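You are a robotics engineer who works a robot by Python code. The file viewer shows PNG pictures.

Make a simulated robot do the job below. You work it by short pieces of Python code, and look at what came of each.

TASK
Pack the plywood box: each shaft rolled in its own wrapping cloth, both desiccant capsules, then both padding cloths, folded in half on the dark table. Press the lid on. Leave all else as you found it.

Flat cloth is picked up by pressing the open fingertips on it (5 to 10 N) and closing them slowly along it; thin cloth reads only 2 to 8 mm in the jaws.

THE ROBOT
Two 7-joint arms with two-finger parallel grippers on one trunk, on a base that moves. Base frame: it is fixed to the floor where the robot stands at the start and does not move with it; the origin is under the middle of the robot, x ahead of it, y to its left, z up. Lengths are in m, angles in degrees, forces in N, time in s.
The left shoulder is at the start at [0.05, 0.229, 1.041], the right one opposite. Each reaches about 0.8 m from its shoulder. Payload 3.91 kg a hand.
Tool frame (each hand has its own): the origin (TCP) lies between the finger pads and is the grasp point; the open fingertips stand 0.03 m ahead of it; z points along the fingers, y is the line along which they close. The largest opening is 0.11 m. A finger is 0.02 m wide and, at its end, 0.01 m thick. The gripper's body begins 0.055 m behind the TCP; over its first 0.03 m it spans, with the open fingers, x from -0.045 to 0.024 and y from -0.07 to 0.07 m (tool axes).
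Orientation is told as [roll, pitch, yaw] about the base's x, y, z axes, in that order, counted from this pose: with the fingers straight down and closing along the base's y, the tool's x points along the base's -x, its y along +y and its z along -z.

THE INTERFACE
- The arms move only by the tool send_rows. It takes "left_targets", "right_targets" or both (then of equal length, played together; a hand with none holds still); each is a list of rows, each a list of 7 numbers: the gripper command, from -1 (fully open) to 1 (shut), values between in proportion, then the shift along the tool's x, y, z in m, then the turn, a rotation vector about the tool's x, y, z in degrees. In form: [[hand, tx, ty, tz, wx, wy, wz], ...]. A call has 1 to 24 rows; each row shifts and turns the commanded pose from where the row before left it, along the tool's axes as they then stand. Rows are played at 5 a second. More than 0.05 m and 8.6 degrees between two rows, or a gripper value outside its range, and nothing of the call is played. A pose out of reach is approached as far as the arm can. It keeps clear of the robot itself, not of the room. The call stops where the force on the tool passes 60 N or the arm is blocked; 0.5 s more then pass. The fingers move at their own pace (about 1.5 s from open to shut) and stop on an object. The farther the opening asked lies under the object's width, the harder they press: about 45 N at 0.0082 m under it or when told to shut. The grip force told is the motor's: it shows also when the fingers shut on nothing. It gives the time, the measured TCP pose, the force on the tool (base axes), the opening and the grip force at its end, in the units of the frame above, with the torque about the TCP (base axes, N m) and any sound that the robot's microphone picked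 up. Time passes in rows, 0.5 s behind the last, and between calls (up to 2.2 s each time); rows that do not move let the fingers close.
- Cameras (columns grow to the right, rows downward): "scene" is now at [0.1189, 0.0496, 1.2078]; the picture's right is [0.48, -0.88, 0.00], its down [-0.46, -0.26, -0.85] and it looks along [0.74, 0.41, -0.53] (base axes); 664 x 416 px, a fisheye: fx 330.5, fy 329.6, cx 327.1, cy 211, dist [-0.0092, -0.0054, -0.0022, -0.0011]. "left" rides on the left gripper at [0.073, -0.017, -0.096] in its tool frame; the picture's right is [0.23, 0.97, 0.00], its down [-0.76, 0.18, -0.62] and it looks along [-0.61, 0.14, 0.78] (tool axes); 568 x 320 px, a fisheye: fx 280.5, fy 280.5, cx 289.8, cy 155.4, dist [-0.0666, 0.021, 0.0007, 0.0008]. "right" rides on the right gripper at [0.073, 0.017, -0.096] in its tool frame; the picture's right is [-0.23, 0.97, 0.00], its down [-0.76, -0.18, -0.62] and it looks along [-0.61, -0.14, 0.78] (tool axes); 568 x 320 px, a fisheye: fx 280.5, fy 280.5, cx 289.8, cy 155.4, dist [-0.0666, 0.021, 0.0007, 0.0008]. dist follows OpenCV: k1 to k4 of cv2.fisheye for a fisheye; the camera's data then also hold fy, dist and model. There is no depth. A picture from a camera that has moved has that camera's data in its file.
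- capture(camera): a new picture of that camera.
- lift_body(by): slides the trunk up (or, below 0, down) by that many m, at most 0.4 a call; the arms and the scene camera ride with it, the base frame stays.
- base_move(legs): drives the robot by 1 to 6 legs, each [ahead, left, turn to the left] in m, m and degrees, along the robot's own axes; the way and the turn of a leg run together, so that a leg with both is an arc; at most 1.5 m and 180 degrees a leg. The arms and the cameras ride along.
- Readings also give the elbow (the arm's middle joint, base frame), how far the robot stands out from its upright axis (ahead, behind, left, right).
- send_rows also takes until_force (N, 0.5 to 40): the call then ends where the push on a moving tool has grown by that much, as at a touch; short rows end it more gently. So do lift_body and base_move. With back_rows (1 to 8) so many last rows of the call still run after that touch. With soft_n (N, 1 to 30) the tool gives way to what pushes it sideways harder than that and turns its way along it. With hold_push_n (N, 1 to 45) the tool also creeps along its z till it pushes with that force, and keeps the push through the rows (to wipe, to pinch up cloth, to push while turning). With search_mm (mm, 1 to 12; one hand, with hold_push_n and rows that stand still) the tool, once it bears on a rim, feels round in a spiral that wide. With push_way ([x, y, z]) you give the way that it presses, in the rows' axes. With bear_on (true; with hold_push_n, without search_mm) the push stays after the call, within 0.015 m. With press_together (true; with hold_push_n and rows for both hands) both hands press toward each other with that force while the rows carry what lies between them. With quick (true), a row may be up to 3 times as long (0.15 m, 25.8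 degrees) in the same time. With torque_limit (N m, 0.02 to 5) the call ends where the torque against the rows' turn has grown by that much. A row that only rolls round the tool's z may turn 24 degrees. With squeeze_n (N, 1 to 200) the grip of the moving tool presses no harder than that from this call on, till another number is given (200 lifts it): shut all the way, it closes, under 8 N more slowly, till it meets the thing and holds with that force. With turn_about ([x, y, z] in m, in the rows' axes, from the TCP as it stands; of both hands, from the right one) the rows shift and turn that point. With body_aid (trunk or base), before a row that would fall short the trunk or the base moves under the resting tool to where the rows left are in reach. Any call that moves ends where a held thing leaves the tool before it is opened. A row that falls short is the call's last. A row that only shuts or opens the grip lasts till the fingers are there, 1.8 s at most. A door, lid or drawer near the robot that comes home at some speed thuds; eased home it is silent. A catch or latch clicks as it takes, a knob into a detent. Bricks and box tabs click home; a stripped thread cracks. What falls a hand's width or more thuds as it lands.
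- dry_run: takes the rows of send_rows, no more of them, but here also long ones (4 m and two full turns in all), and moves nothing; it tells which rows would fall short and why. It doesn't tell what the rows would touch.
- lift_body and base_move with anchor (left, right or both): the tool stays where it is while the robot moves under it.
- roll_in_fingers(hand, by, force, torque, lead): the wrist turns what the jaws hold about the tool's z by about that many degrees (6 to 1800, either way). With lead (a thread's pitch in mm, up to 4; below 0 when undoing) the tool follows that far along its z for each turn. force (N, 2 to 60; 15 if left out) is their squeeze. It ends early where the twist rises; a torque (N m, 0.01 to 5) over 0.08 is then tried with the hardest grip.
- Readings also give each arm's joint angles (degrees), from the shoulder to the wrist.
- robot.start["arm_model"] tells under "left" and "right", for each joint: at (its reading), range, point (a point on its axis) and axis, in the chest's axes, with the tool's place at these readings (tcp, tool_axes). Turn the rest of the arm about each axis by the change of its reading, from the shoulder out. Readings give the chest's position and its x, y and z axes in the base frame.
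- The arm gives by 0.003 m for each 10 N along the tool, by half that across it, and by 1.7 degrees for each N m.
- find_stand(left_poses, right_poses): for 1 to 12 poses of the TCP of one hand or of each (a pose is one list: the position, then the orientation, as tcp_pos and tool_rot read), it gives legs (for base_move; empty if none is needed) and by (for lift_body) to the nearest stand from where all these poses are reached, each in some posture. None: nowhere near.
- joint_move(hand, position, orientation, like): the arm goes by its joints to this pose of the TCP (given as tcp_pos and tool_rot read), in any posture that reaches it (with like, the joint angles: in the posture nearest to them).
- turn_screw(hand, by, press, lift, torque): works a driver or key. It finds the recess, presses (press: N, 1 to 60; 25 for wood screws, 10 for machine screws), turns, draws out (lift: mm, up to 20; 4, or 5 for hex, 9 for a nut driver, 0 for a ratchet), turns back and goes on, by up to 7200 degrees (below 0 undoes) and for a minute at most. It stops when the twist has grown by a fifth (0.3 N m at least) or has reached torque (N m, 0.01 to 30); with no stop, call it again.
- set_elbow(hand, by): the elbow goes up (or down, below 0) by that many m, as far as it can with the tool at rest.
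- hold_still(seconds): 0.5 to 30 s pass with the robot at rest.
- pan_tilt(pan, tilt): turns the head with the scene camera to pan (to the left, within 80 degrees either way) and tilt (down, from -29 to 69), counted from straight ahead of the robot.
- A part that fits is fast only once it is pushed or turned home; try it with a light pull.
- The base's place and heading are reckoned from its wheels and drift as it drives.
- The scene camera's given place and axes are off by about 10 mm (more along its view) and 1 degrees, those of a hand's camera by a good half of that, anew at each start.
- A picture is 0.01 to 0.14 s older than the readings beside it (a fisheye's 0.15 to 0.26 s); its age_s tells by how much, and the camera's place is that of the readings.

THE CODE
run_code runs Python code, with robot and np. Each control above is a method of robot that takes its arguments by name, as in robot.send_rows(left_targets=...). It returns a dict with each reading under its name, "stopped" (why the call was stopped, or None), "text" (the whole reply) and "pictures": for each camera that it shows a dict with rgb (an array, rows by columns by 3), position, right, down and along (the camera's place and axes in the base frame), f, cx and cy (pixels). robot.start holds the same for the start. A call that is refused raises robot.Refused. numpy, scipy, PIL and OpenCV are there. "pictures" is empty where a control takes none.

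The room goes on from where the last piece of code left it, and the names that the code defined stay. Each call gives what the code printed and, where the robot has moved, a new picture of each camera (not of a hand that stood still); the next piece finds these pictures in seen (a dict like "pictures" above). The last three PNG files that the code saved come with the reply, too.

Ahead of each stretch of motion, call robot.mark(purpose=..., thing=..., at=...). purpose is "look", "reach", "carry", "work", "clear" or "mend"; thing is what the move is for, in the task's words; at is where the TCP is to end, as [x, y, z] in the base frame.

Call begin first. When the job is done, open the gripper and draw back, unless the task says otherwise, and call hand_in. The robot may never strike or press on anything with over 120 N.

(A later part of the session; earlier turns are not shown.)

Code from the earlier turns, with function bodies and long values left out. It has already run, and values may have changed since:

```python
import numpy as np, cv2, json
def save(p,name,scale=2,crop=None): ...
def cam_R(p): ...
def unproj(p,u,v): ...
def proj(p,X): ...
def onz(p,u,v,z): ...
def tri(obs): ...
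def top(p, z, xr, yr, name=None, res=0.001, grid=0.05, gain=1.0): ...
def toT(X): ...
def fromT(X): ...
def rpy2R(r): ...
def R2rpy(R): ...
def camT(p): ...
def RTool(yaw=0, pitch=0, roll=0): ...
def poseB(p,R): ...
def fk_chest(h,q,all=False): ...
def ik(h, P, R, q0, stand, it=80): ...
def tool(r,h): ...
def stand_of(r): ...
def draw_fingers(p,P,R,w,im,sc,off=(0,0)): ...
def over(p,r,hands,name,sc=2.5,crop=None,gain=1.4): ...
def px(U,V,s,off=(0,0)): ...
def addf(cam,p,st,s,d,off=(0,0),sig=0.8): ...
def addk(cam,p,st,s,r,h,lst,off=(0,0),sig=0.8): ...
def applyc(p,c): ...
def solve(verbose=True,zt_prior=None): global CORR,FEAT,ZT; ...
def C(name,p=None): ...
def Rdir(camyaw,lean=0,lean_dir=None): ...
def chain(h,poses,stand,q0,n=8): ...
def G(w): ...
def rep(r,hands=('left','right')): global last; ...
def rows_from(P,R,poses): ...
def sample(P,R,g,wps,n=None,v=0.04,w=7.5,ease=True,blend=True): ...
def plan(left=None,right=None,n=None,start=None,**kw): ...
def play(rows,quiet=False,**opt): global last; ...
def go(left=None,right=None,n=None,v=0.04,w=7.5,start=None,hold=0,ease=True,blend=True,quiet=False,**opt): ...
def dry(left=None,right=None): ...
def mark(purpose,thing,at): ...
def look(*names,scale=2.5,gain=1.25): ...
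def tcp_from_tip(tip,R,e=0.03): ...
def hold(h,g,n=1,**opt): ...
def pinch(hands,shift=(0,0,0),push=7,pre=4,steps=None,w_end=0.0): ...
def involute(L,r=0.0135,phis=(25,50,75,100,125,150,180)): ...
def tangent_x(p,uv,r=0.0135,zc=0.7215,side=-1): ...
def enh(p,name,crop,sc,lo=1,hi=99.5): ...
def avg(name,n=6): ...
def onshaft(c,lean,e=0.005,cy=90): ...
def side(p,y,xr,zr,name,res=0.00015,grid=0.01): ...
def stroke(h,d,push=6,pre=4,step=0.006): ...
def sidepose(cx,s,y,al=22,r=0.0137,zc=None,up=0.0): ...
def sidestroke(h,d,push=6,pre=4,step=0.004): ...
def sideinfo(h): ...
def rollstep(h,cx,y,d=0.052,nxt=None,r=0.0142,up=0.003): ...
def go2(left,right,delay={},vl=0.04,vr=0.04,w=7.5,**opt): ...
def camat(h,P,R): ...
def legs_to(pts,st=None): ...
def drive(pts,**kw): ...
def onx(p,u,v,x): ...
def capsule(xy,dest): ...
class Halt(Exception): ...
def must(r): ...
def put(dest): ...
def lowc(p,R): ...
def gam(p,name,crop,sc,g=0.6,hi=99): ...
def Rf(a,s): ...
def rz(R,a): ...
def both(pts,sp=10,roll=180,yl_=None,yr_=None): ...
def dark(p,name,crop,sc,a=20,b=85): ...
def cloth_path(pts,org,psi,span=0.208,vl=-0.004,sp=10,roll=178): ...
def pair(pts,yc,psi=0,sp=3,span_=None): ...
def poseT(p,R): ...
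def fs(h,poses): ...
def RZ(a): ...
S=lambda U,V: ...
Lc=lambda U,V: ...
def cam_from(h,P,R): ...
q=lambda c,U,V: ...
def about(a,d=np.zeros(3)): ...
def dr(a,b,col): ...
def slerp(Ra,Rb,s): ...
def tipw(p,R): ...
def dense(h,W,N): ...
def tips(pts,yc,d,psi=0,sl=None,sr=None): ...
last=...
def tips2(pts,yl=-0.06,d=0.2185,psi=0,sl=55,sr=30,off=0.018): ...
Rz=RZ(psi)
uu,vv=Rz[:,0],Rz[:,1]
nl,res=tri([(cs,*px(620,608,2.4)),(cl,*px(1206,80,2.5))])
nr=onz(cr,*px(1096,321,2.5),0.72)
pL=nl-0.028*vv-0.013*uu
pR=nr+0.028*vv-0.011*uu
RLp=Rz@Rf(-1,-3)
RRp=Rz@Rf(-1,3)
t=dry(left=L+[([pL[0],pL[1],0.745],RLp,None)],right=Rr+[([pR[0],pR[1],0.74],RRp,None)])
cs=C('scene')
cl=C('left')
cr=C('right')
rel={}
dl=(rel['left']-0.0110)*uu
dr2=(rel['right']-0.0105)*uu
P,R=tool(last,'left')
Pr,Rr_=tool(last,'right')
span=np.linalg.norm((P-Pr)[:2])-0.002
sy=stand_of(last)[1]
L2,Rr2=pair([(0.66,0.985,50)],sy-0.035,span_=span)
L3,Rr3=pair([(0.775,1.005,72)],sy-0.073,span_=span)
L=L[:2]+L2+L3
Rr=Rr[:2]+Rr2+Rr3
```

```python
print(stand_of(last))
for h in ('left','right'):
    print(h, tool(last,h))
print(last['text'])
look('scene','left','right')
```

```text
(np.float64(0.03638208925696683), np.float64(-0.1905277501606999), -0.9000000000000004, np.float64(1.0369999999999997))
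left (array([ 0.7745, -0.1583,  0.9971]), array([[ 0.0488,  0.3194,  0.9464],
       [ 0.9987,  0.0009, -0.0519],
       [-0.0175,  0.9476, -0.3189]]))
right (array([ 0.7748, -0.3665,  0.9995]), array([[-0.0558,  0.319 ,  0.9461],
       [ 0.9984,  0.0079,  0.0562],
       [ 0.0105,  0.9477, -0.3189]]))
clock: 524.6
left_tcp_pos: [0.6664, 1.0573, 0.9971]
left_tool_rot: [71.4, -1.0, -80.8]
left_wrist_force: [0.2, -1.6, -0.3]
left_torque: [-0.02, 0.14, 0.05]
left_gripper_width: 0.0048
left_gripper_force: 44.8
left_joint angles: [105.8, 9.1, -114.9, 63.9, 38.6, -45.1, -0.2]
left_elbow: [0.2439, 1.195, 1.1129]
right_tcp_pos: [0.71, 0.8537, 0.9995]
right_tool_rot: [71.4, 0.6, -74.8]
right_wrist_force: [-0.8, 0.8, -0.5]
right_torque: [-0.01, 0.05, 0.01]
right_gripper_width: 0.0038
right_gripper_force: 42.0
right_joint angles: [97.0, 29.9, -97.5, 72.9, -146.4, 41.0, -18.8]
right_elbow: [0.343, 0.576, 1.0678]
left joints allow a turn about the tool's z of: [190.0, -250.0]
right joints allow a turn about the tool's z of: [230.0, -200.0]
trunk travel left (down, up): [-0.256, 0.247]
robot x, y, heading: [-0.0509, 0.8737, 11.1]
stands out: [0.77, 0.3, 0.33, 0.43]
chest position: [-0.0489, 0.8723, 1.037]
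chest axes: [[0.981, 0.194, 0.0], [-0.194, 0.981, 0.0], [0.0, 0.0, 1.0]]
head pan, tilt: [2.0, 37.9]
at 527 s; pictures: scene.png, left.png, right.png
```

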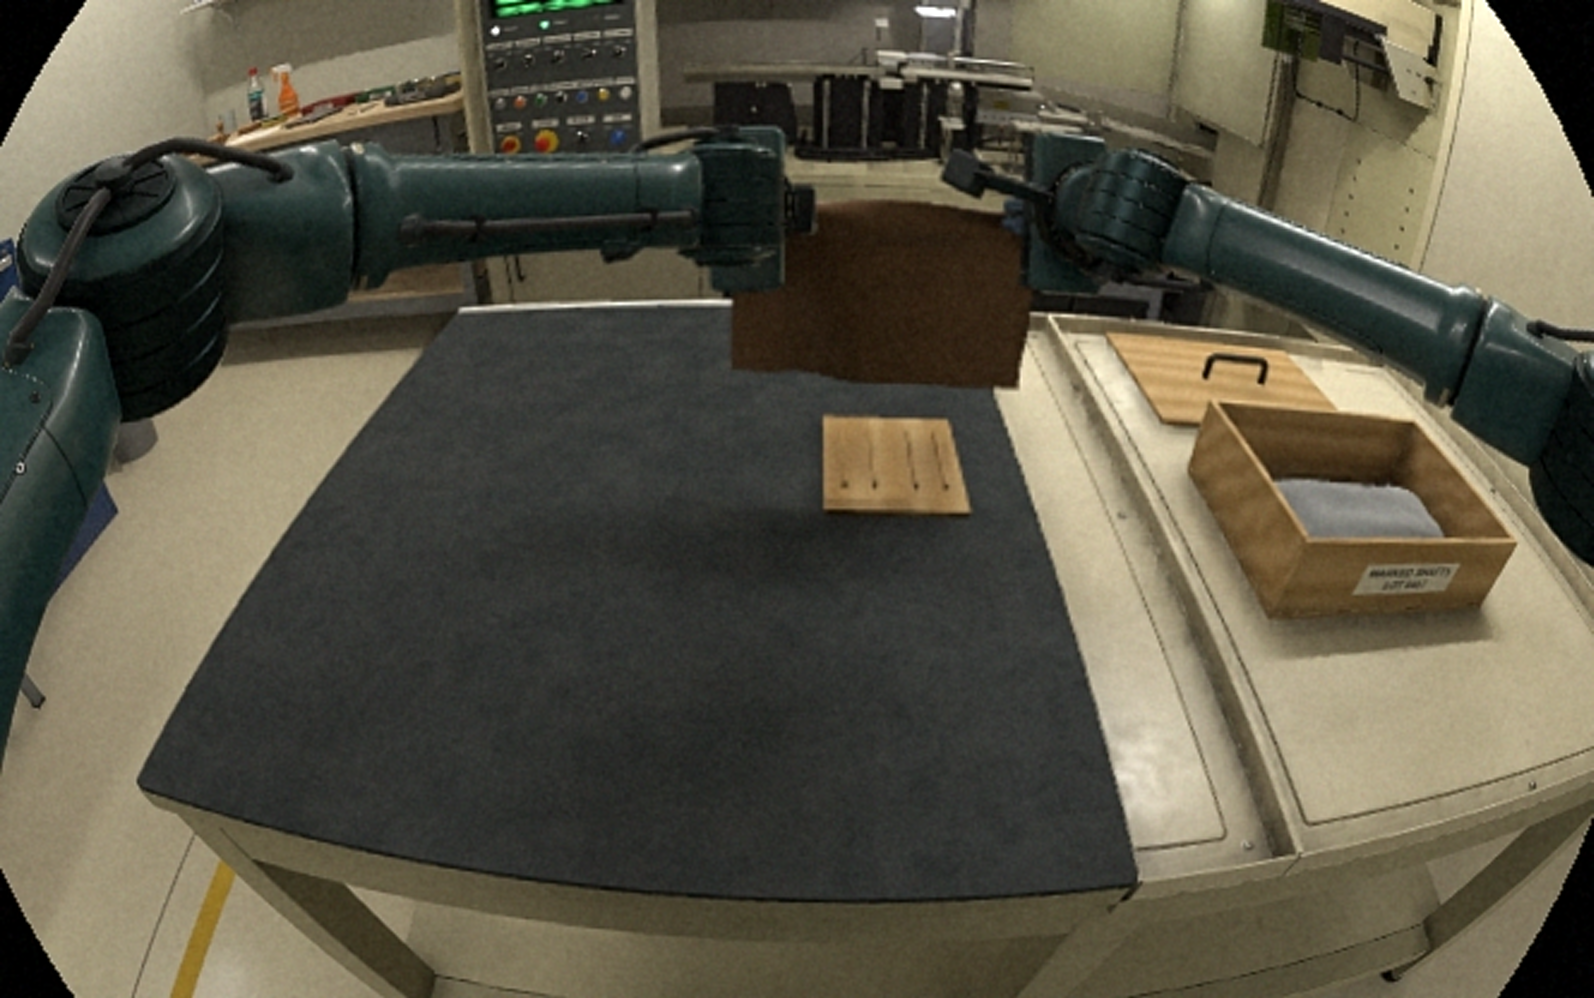

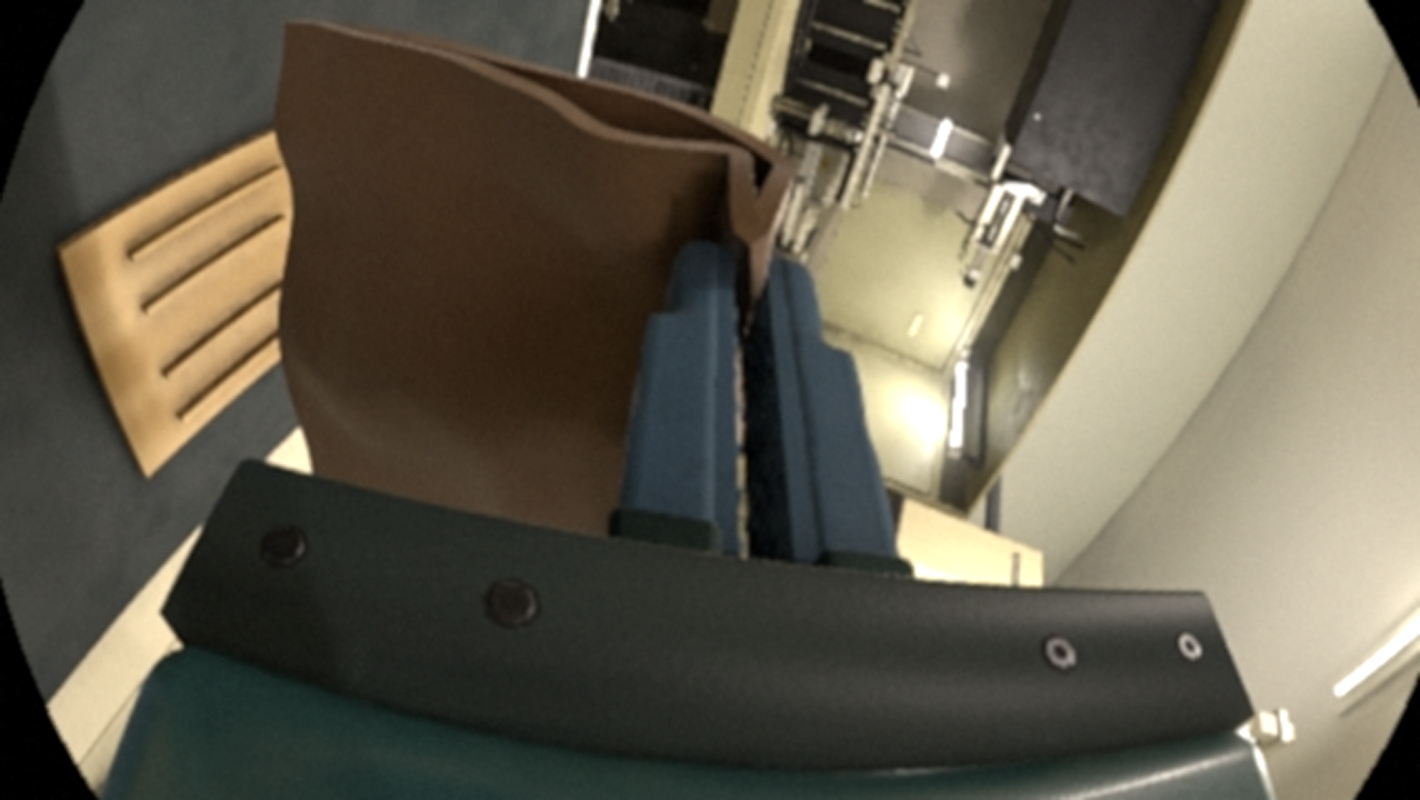

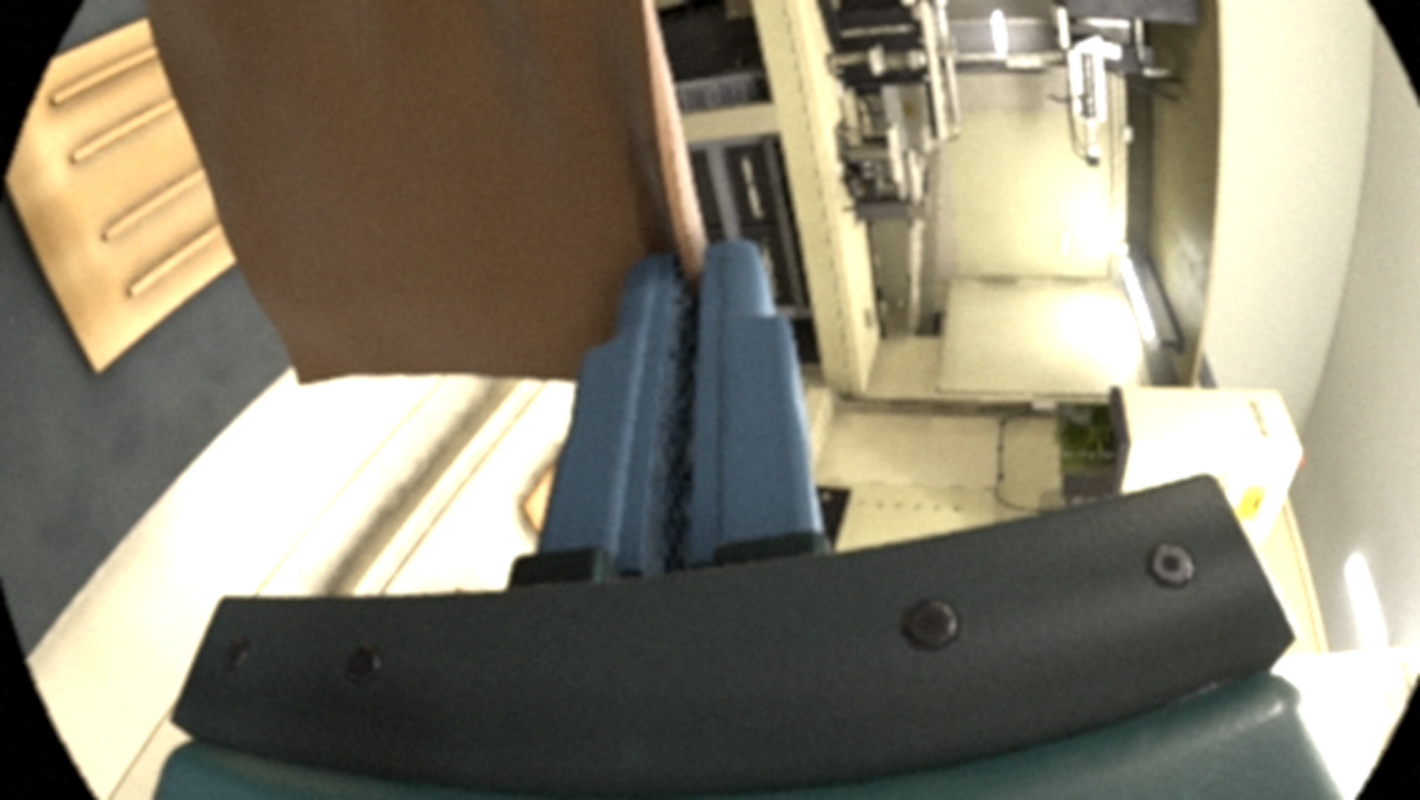

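```python
pic_mid=avg('scene',4)
print(type(pic_mid))
mark('carry','folded brown padding cloth to the box',(0.775,-0.823,0.997))
last=drive([(-0.05,-0.27,0),(-0.05,-0.70,0),(0.036,-0.75,0)])
for h in ('left','right'): print(h,tool(last,h)[0],last[h+'_gripper_width'])
look('left','right','scene')
```

```text
<class 'dict'>
left P [ 0.7751 -0.7171  0.9969] z [ 0.95 -0.04 -0.32] x [ 0.04  1.   -0.02] F [ 0.2 -1.7 -0.3] w 0.0048 gf 44.8 q [106, 9, -115, 64, 39, -45, 0] el [ 0.39 -0.5   1.11]
right P [ 0.7772 -0.9249  0.9991] z [ 0.94  0.07 -0.32] x [-0.07  1.    0.01] F [-0.6  0.6 -0.5] w 0.0038 gf 41.7 q [97, 30, -98, 73, -146, 41, -19] el [ 0.36 -1.12  1.07]
stand [ 0.037 -0.757 -0.3    1.037] [0.77, 0.3, 0.33, 0.43]
left [ 0.7751 -0.7171  0.9969] 0.0048
right [ 0.7772 -0.9249  0.9991] 0.0038
at 535 s; pictures: scene, right, left, left.png, right.png, scene.png
```

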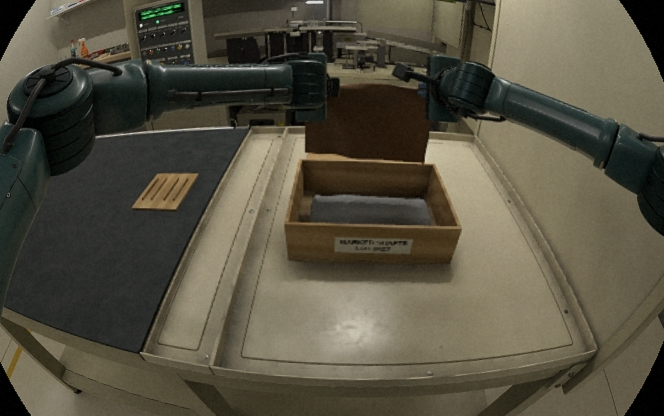

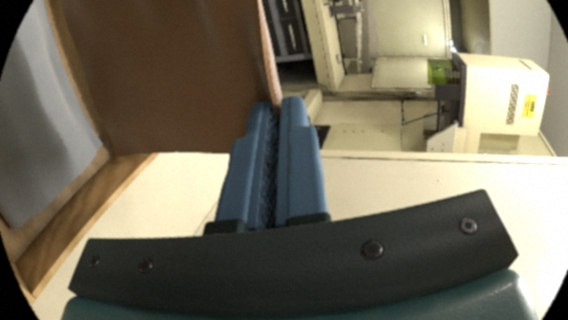

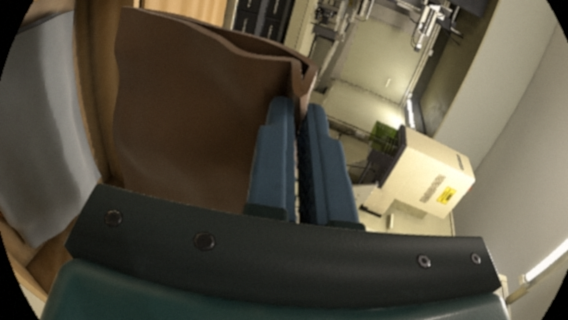

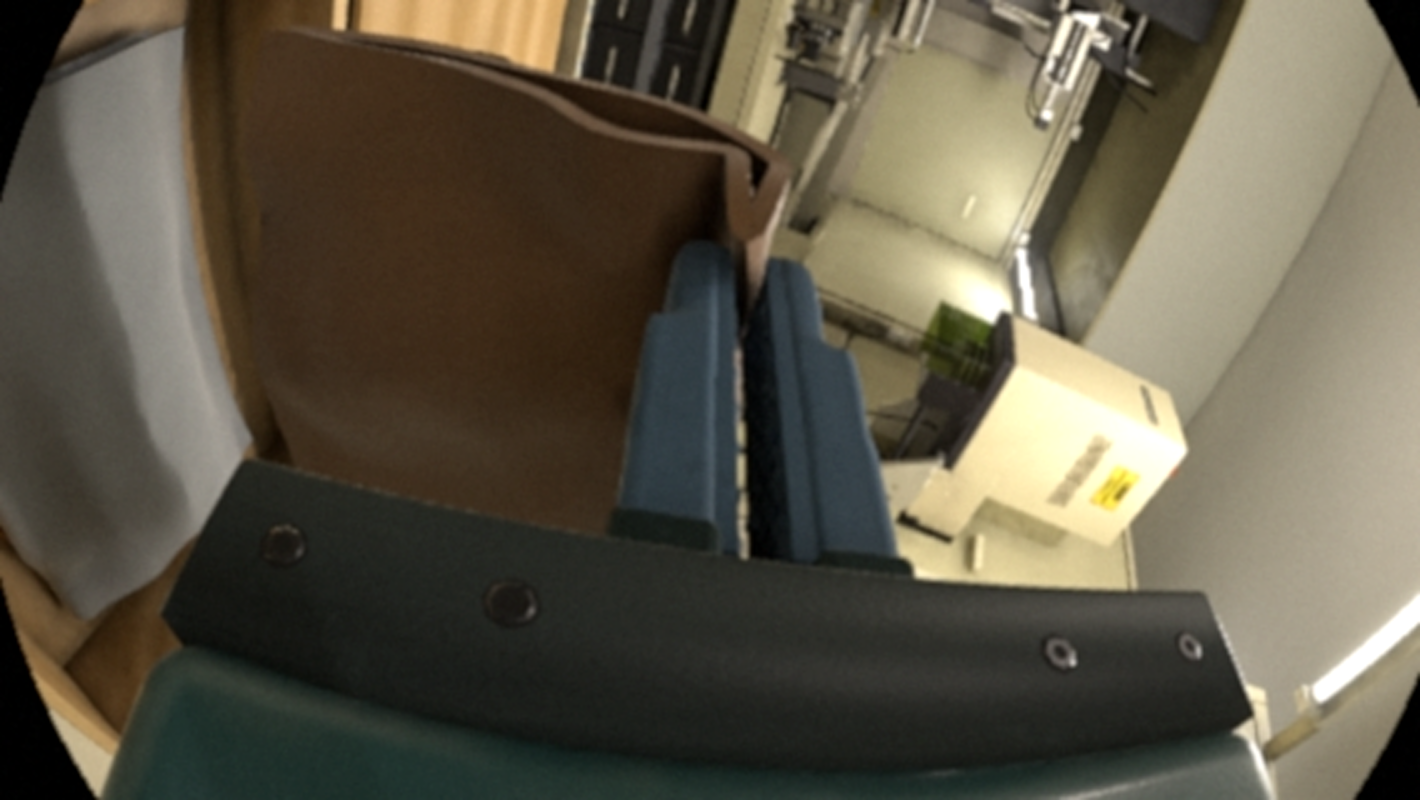

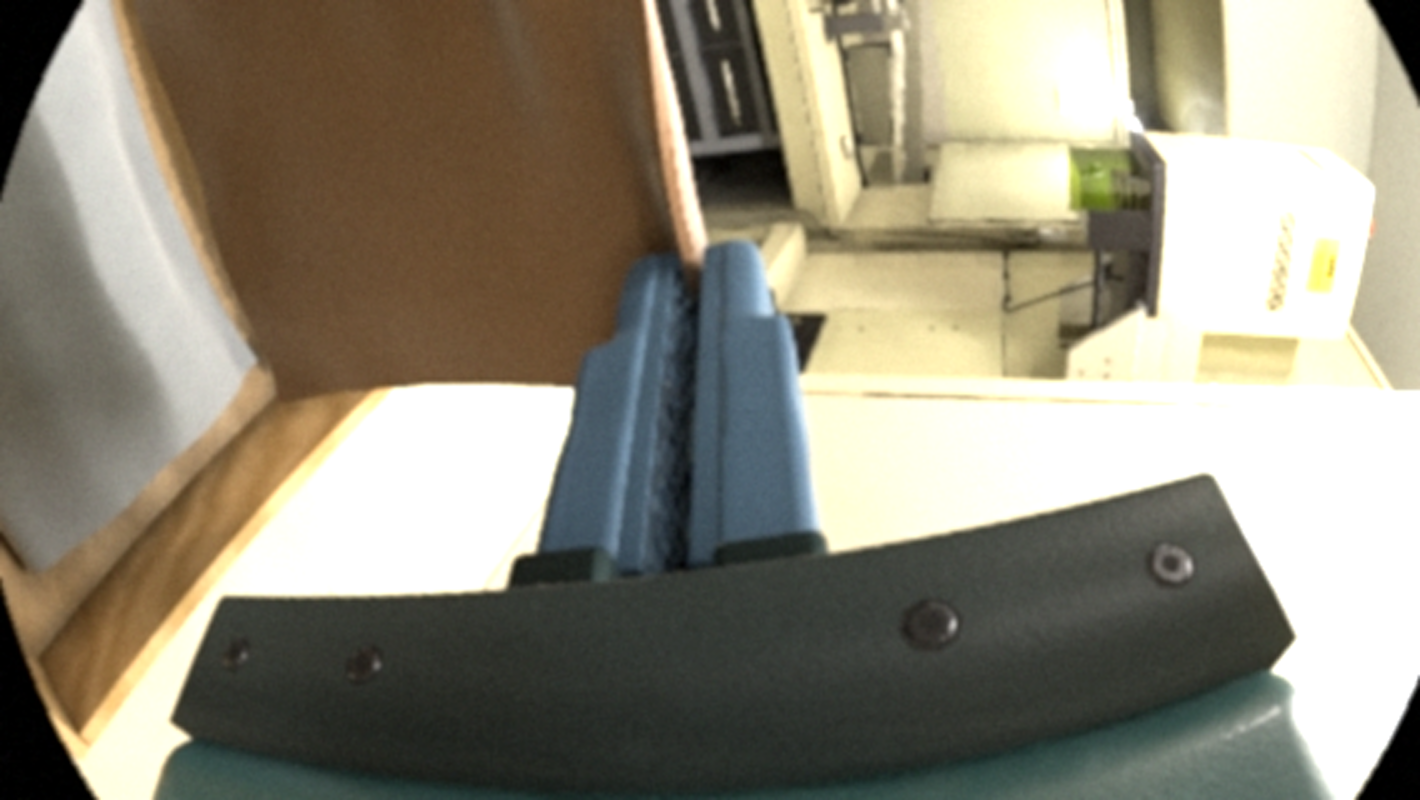

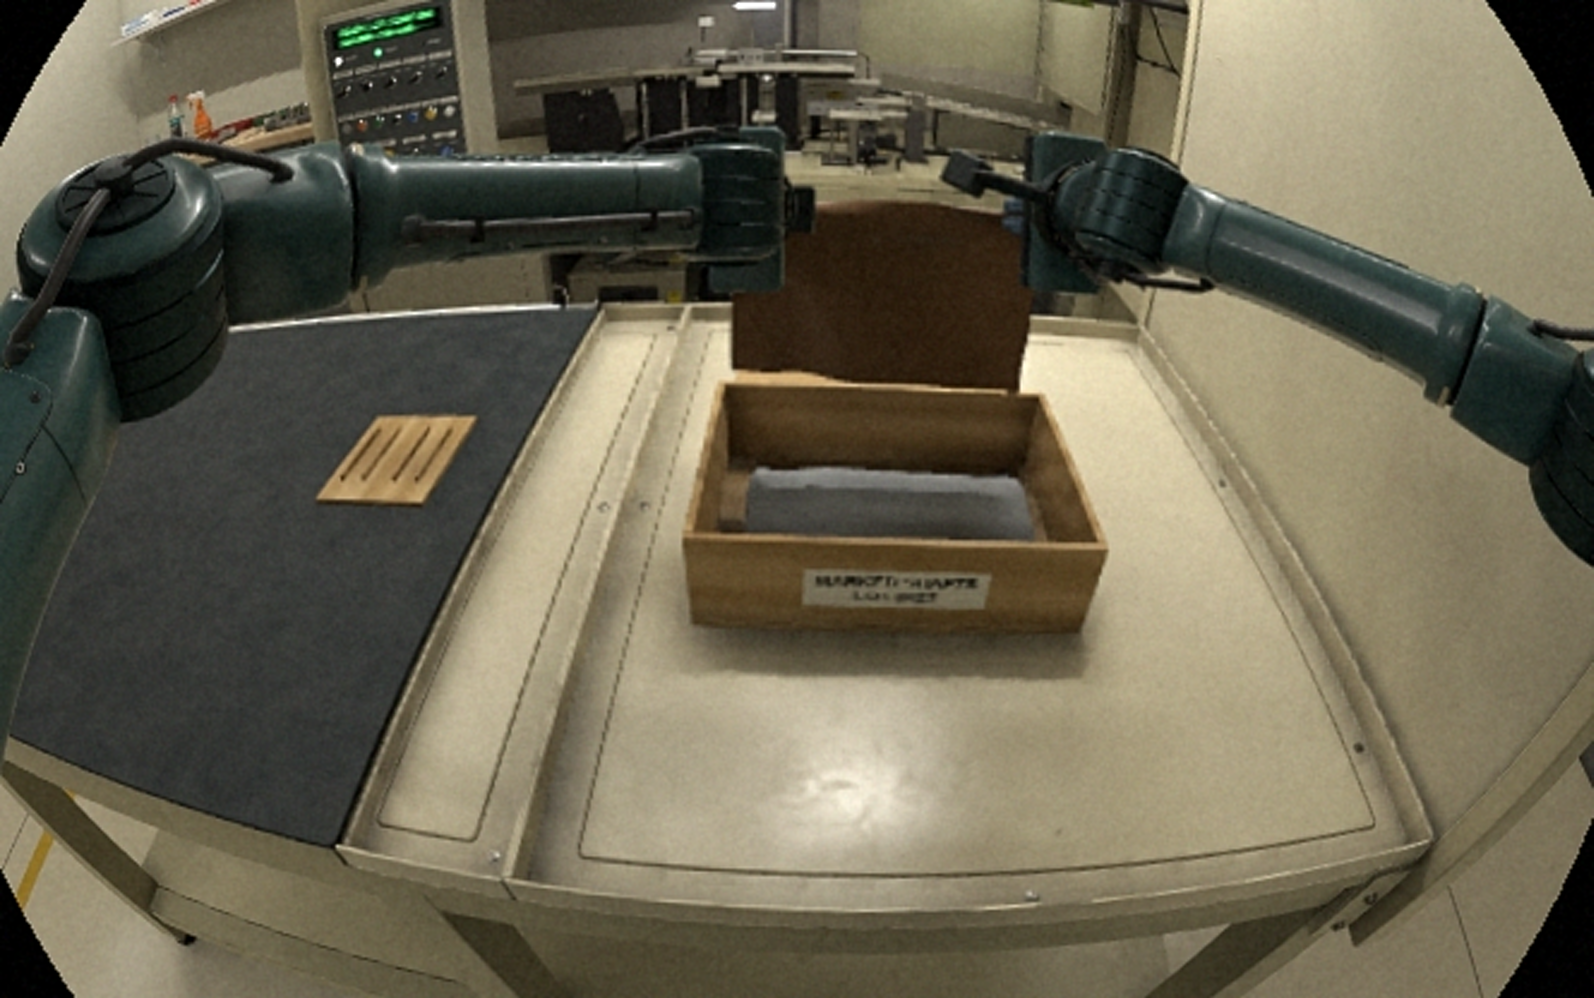

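```python
c=C('scene')
for U,V in [(684,534),(1108,545),(1043,394),(720,382)]:
    print(onz(c,*px(U,V,2.4),0.778))
```

```text
[ 0.6473 -0.66    0.778 ]
[ 0.6407 -1.003   0.778 ]
[ 0.887  -1.0061  0.778 ]
[ 0.8952 -0.665   0.778 ]
at 535 s; pictures: none, as the robot has not moved
```

```python
for U,V in [(733,368),(1018,388)]:
    print(onx(c,*px(U,V,2.4),0.795))
print(tri([(c,*px(733,368,2.4)),(C('left'),*px(283,30,2.5))]))
print(tri([(c,*px(1018,388,2.4)),(C('right'),*px(282,396,2.5))]))
PL2=[(0.81,0.965,75),(0.815,0.874,72),(0.765,0.854,56),(0.715,0.819,38),(0.692,0.787,24),(0.682,0.781,18)]
L,Rr=pair(PL2,-0.833,psi=-1)
print(dry(left=L,right=Rr))
```

```text
[ 0.795  -0.6895  0.8474]
[ 0.795  -0.9483  0.8343]
(array([ 0.8086, -0.688 ,  0.8401]), [array([-0. ,  0.1]), array([0.2, 0.1])])
(array([ 0.785 , -0.9433,  0.8393]), [array([-0.9,  0.2]), array([1.2, 2. ])])
DRY: every row is in reach
every row is in reach
at 536 s; pictures: scene
```

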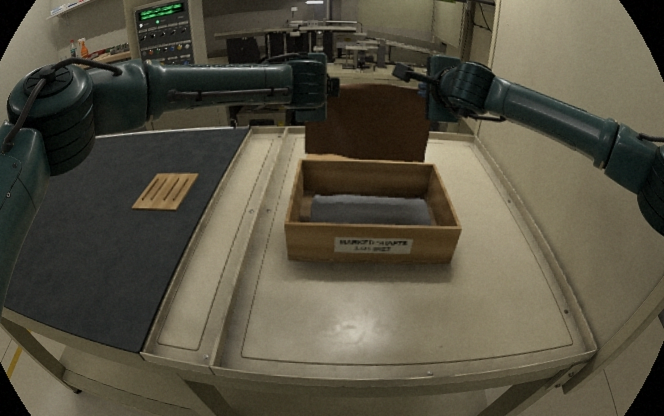

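```python
PL2=[(0.815,0.965,74),(0.822,0.897,72),(0.797,0.870,66),(0.762,0.849,55),(0.717,0.818,38),(0.694,0.787,24),(0.685,0.780,19)]
L,Rr=pair(PL2,-0.836,psi=-1)
t=dry(left=L,right=Rr)
mark('carry','folded brown padding cloth into the box',(0.685,-0.836,0.780))
last=go(left=L,right=Rr,v=0.024,w=6)
look('left','right','scene')
```

```text
DRY: every row is in reach
left P [ 0.6877 -0.7309  0.7803] z [ 0.32 -0.06 -0.94] x [ 0.03  1.   -0.05] F [ 0.5 -0.8 -0.1] w 0.0046 gf 44.6 q [88, 3, -105, 46, 88, -62, -44] el [ 0.4  -0.53  1.02]
right P [ 0.6834 -0.9403  0.7805] z [ 0.33  0.05 -0.94] x [0.   1.   0.05] F [-0.3  0.7 -0.2] w 0.0036 gf 40.6 q [87, 26, -101, 63, -96, 61, -50] el [ 0.37 -1.11  1.02]
  > left joints allow a turn about the tool's z of: [120.0, -210.0]
  > right joints allow a turn about the tool's z of: [220.0, -120.0]
at 540 s; pictures: scene, right, left, left.png, right.png, scene.png
```

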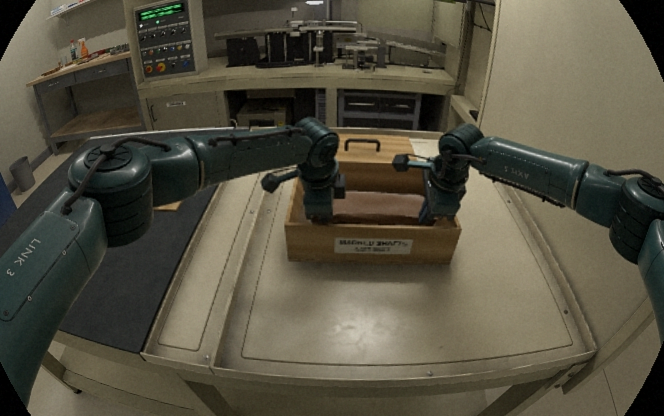

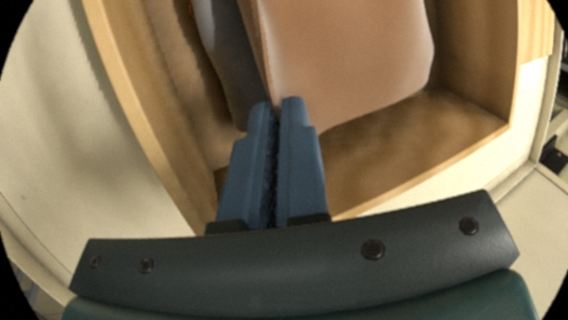

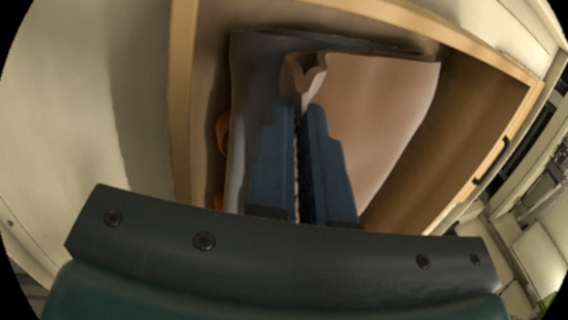

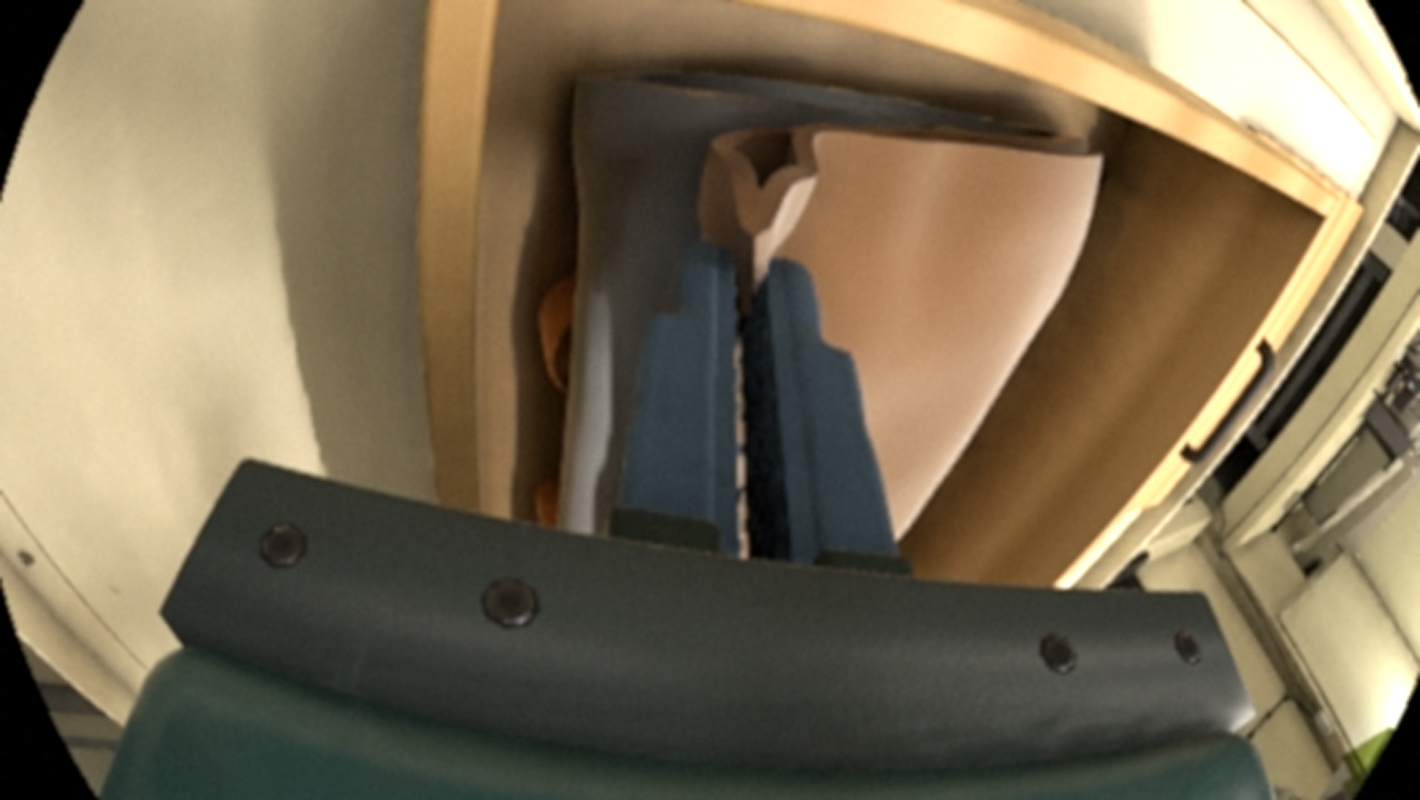

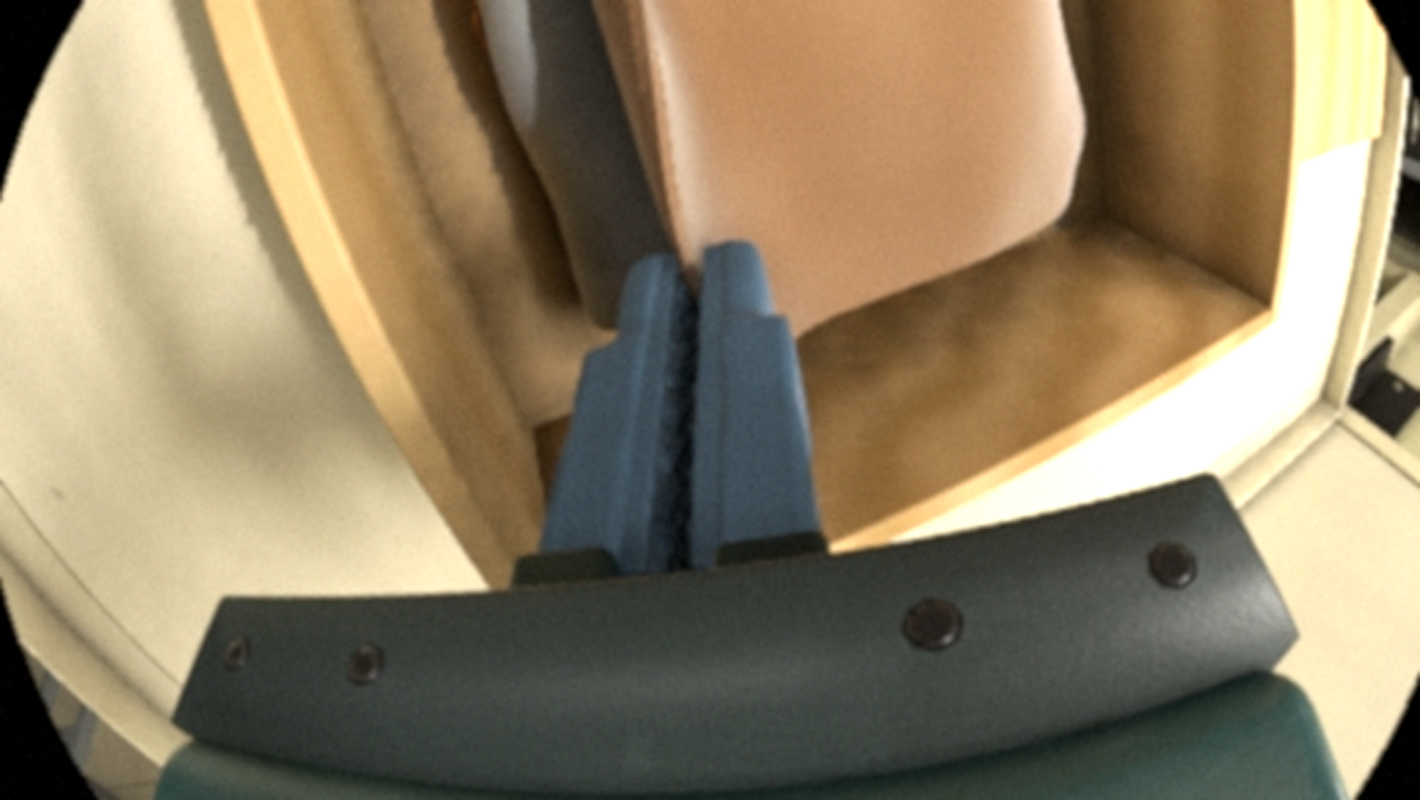

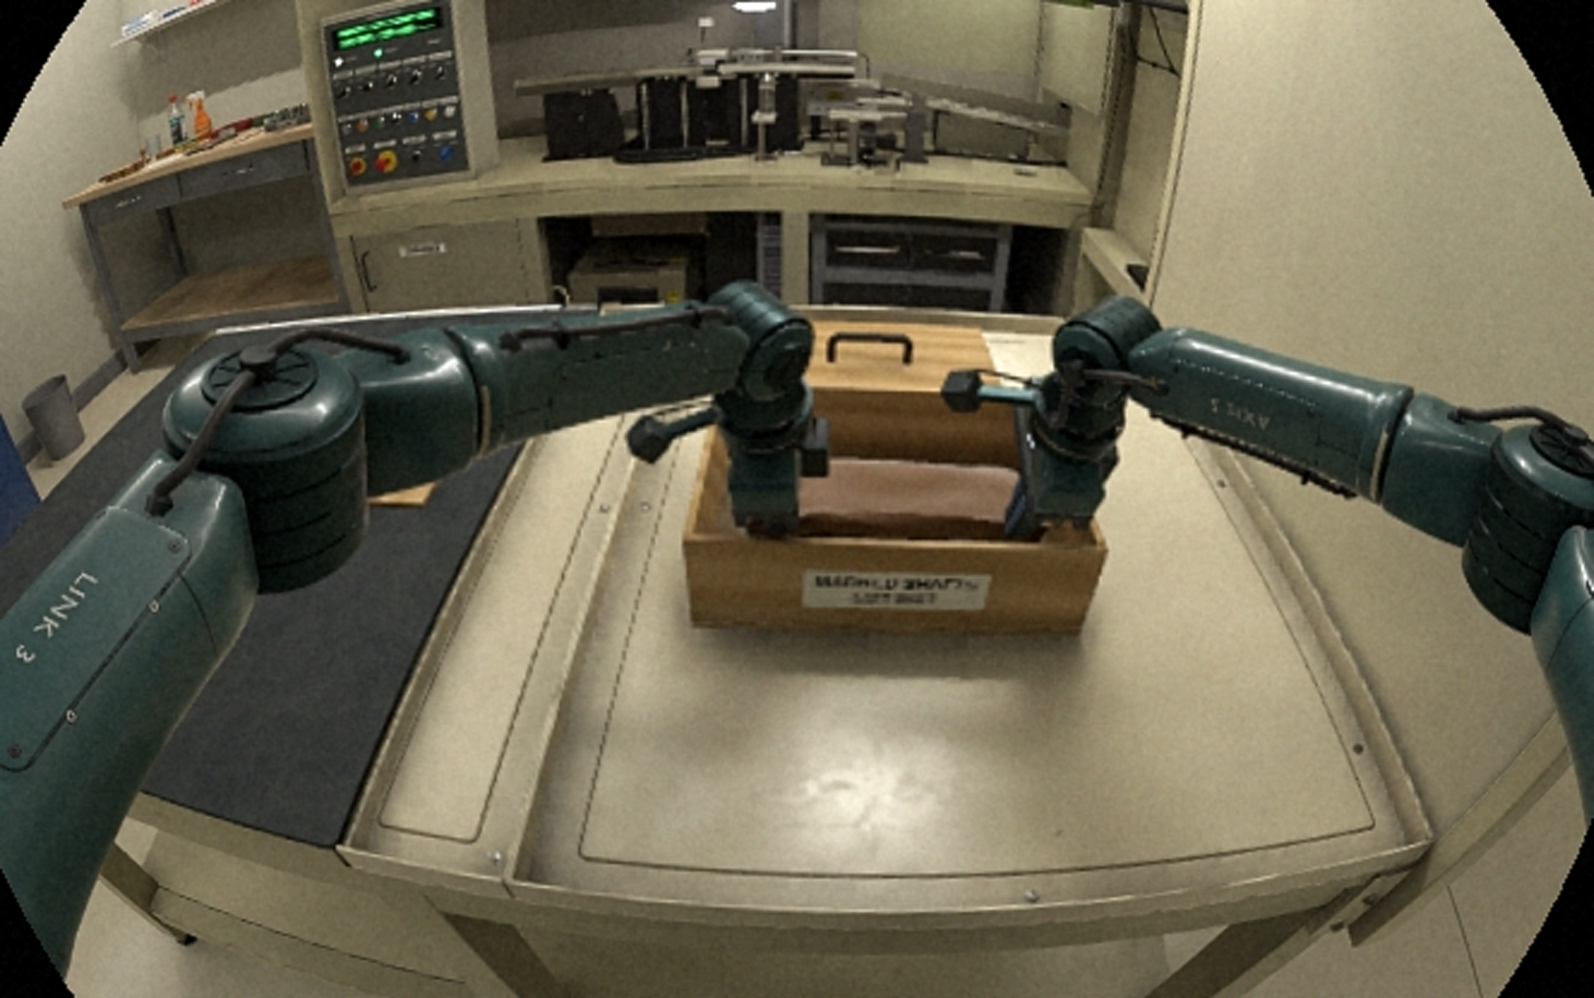

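```python
c=C('scene'); cm=C('scene',pic_mid)
pic_box2=dict(seen['scene'])
for a,b in [((546,142),(386,162)),((511,146),(357,166)),((545,24),(378,52)),((934,11),(755,7)),((881,22),(706,22)),((283,90),(198,115))]:
    print(tri([(cm,*px(*a,2.4)),(c,*px(*b,2.4))]))
for U,V in [(135,370),(60,458),(130,350)]:
    print(onz(c,*px(U,V,2.4),0.0))
for U,V in [(230,362),(420,348),(478,305),(135,460),(38,708)]:
    print(onz(cm,*px(U,V,2.4),0.0))
for U,V in [(828,361),(909,362),(981,328),(815,322),(997,372)]:
    print(onz(c,*px(U,V,2.4),0.70))
```

```text
(array([2.3957, 0.5312, 0.7625]), [array([ 0.2, -0.1]), array([-0.2,  0.1])])
(array([2.3906, 0.6376, 0.7642]), [array([ 0.2, -0.4]), array([-0.2,  0.4])])
(array([2.3971, 0.5049, 1.1158]), [array([ 0.2, -0.3]), array([-0.2,  0.3])])
(array([ 2.6769, -0.5918,  1.1169]), [array([0.2, 0.2]), array([-0.3, -0.2])])
(array([ 2.7279, -0.4378,  1.0696]), [array([0.3, 0.1]), array([-0.3, -0.1])])
(array([3.0336, 1.8594, 1.0411]), [array([ 0.4, -0.3]), array([-0.3,  0.3])])
[2.6554 2.3636 0.    ]
[1.9315 2.2075 0.    ]
[2.9033 2.6554 0.    ]
[2.6462 2.1943 0.    ]
[2.6273 1.2093 0.    ]
[3.0061 1.109  0.    ]
[1.9234 2.1755 0.    ]
[0.8296 1.7019 0.    ]
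[ 1.1002 -0.7832  0.7   ]
[ 1.1032 -0.8904  0.7   ]
[ 1.2225 -1.0106  0.7   ]
[ 1.2242 -0.7668  0.7   ]
[ 1.0841 -1.0064  0.7   ]
at 540 s; pictures: none, as the robot has not moved
```

```python
mark('clear','folded brown padding cloth',(0.66,-0.836,0.90))
L,Rr=pair([(0.681,0.777,18)],-0.836,psi=-1)
L=[(p,R,G(0.02)) for p,R,g in L]; Rr=[(p,R,G(0.02)) for p,R,g in Rr]
last=go(left=L,right=Rr,n=2,hold=1,squeeze_n=200)
print(last['left_gripper_width'],last['right_gripper_width'])
if min(last['left_gripper_width'],last['right_gripper_width'])>0.015:
    L,Rr=pair([(0.679,0.815,18),(0.655,0.90,20)],-0.836,psi=-1)
    last=go(left=L,right=Rr,v=0.03)
look('left','right','scene')
```

```text
left P [ 0.6825 -0.7311  0.7772] z [ 0.31 -0.06 -0.95] x [ 0.03  1.   -0.05] F [ 0.1 -0.2  0. ] w 0.0194 gf 0.2 q [88, 3, -105, 48, 87, -62, -44] el [ 0.4  -0.53  1.02]
right P [ 0.6794 -0.9409  0.7772] z [ 0.31  0.04 -0.95] x [0.   1.   0.05] F [-0.6  0.2 -0.7] w 0.0197 gf 0.1 q [87, 26, -101, 63, -96, 62, -50] el [ 0.37 -1.11  1.02]
  > left joints allow a turn about the tool's z of: [120.0, -210.0]
  > right joints allow a turn about the tool's z of: [220.0, -120.0]
0.0194 0.0197
left P [ 0.6576 -0.7327  0.9003] z [ 0.34 -0.05 -0.94] x [ 0.03  1.   -0.04] F [ 0.  -0.3 -0.2] w 0.0194 gf 0.1 q [101, 9, -102, 62, 91, -72, -37] el [ 0.39 -0.5   1.09]
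right P [ 0.6531 -0.9407  0.9003] z [ 0.34  0.05 -0.94] x [-0.    1.    0.05] F [-0.2 -0.1 -0.4] w 0.0197 gf 0.0 q [99, 33, -98, 76, -93, 73, -45] el [ 0.35 -1.14  1.08]
  > left joints allow a turn about the tool's z of: [130.0, -210.0]
  > right joints allow a turn about the tool's z of: [220.0, -120.0]
at 543 s; pictures: scene, right, left, left.png, right.png, scene.png
```

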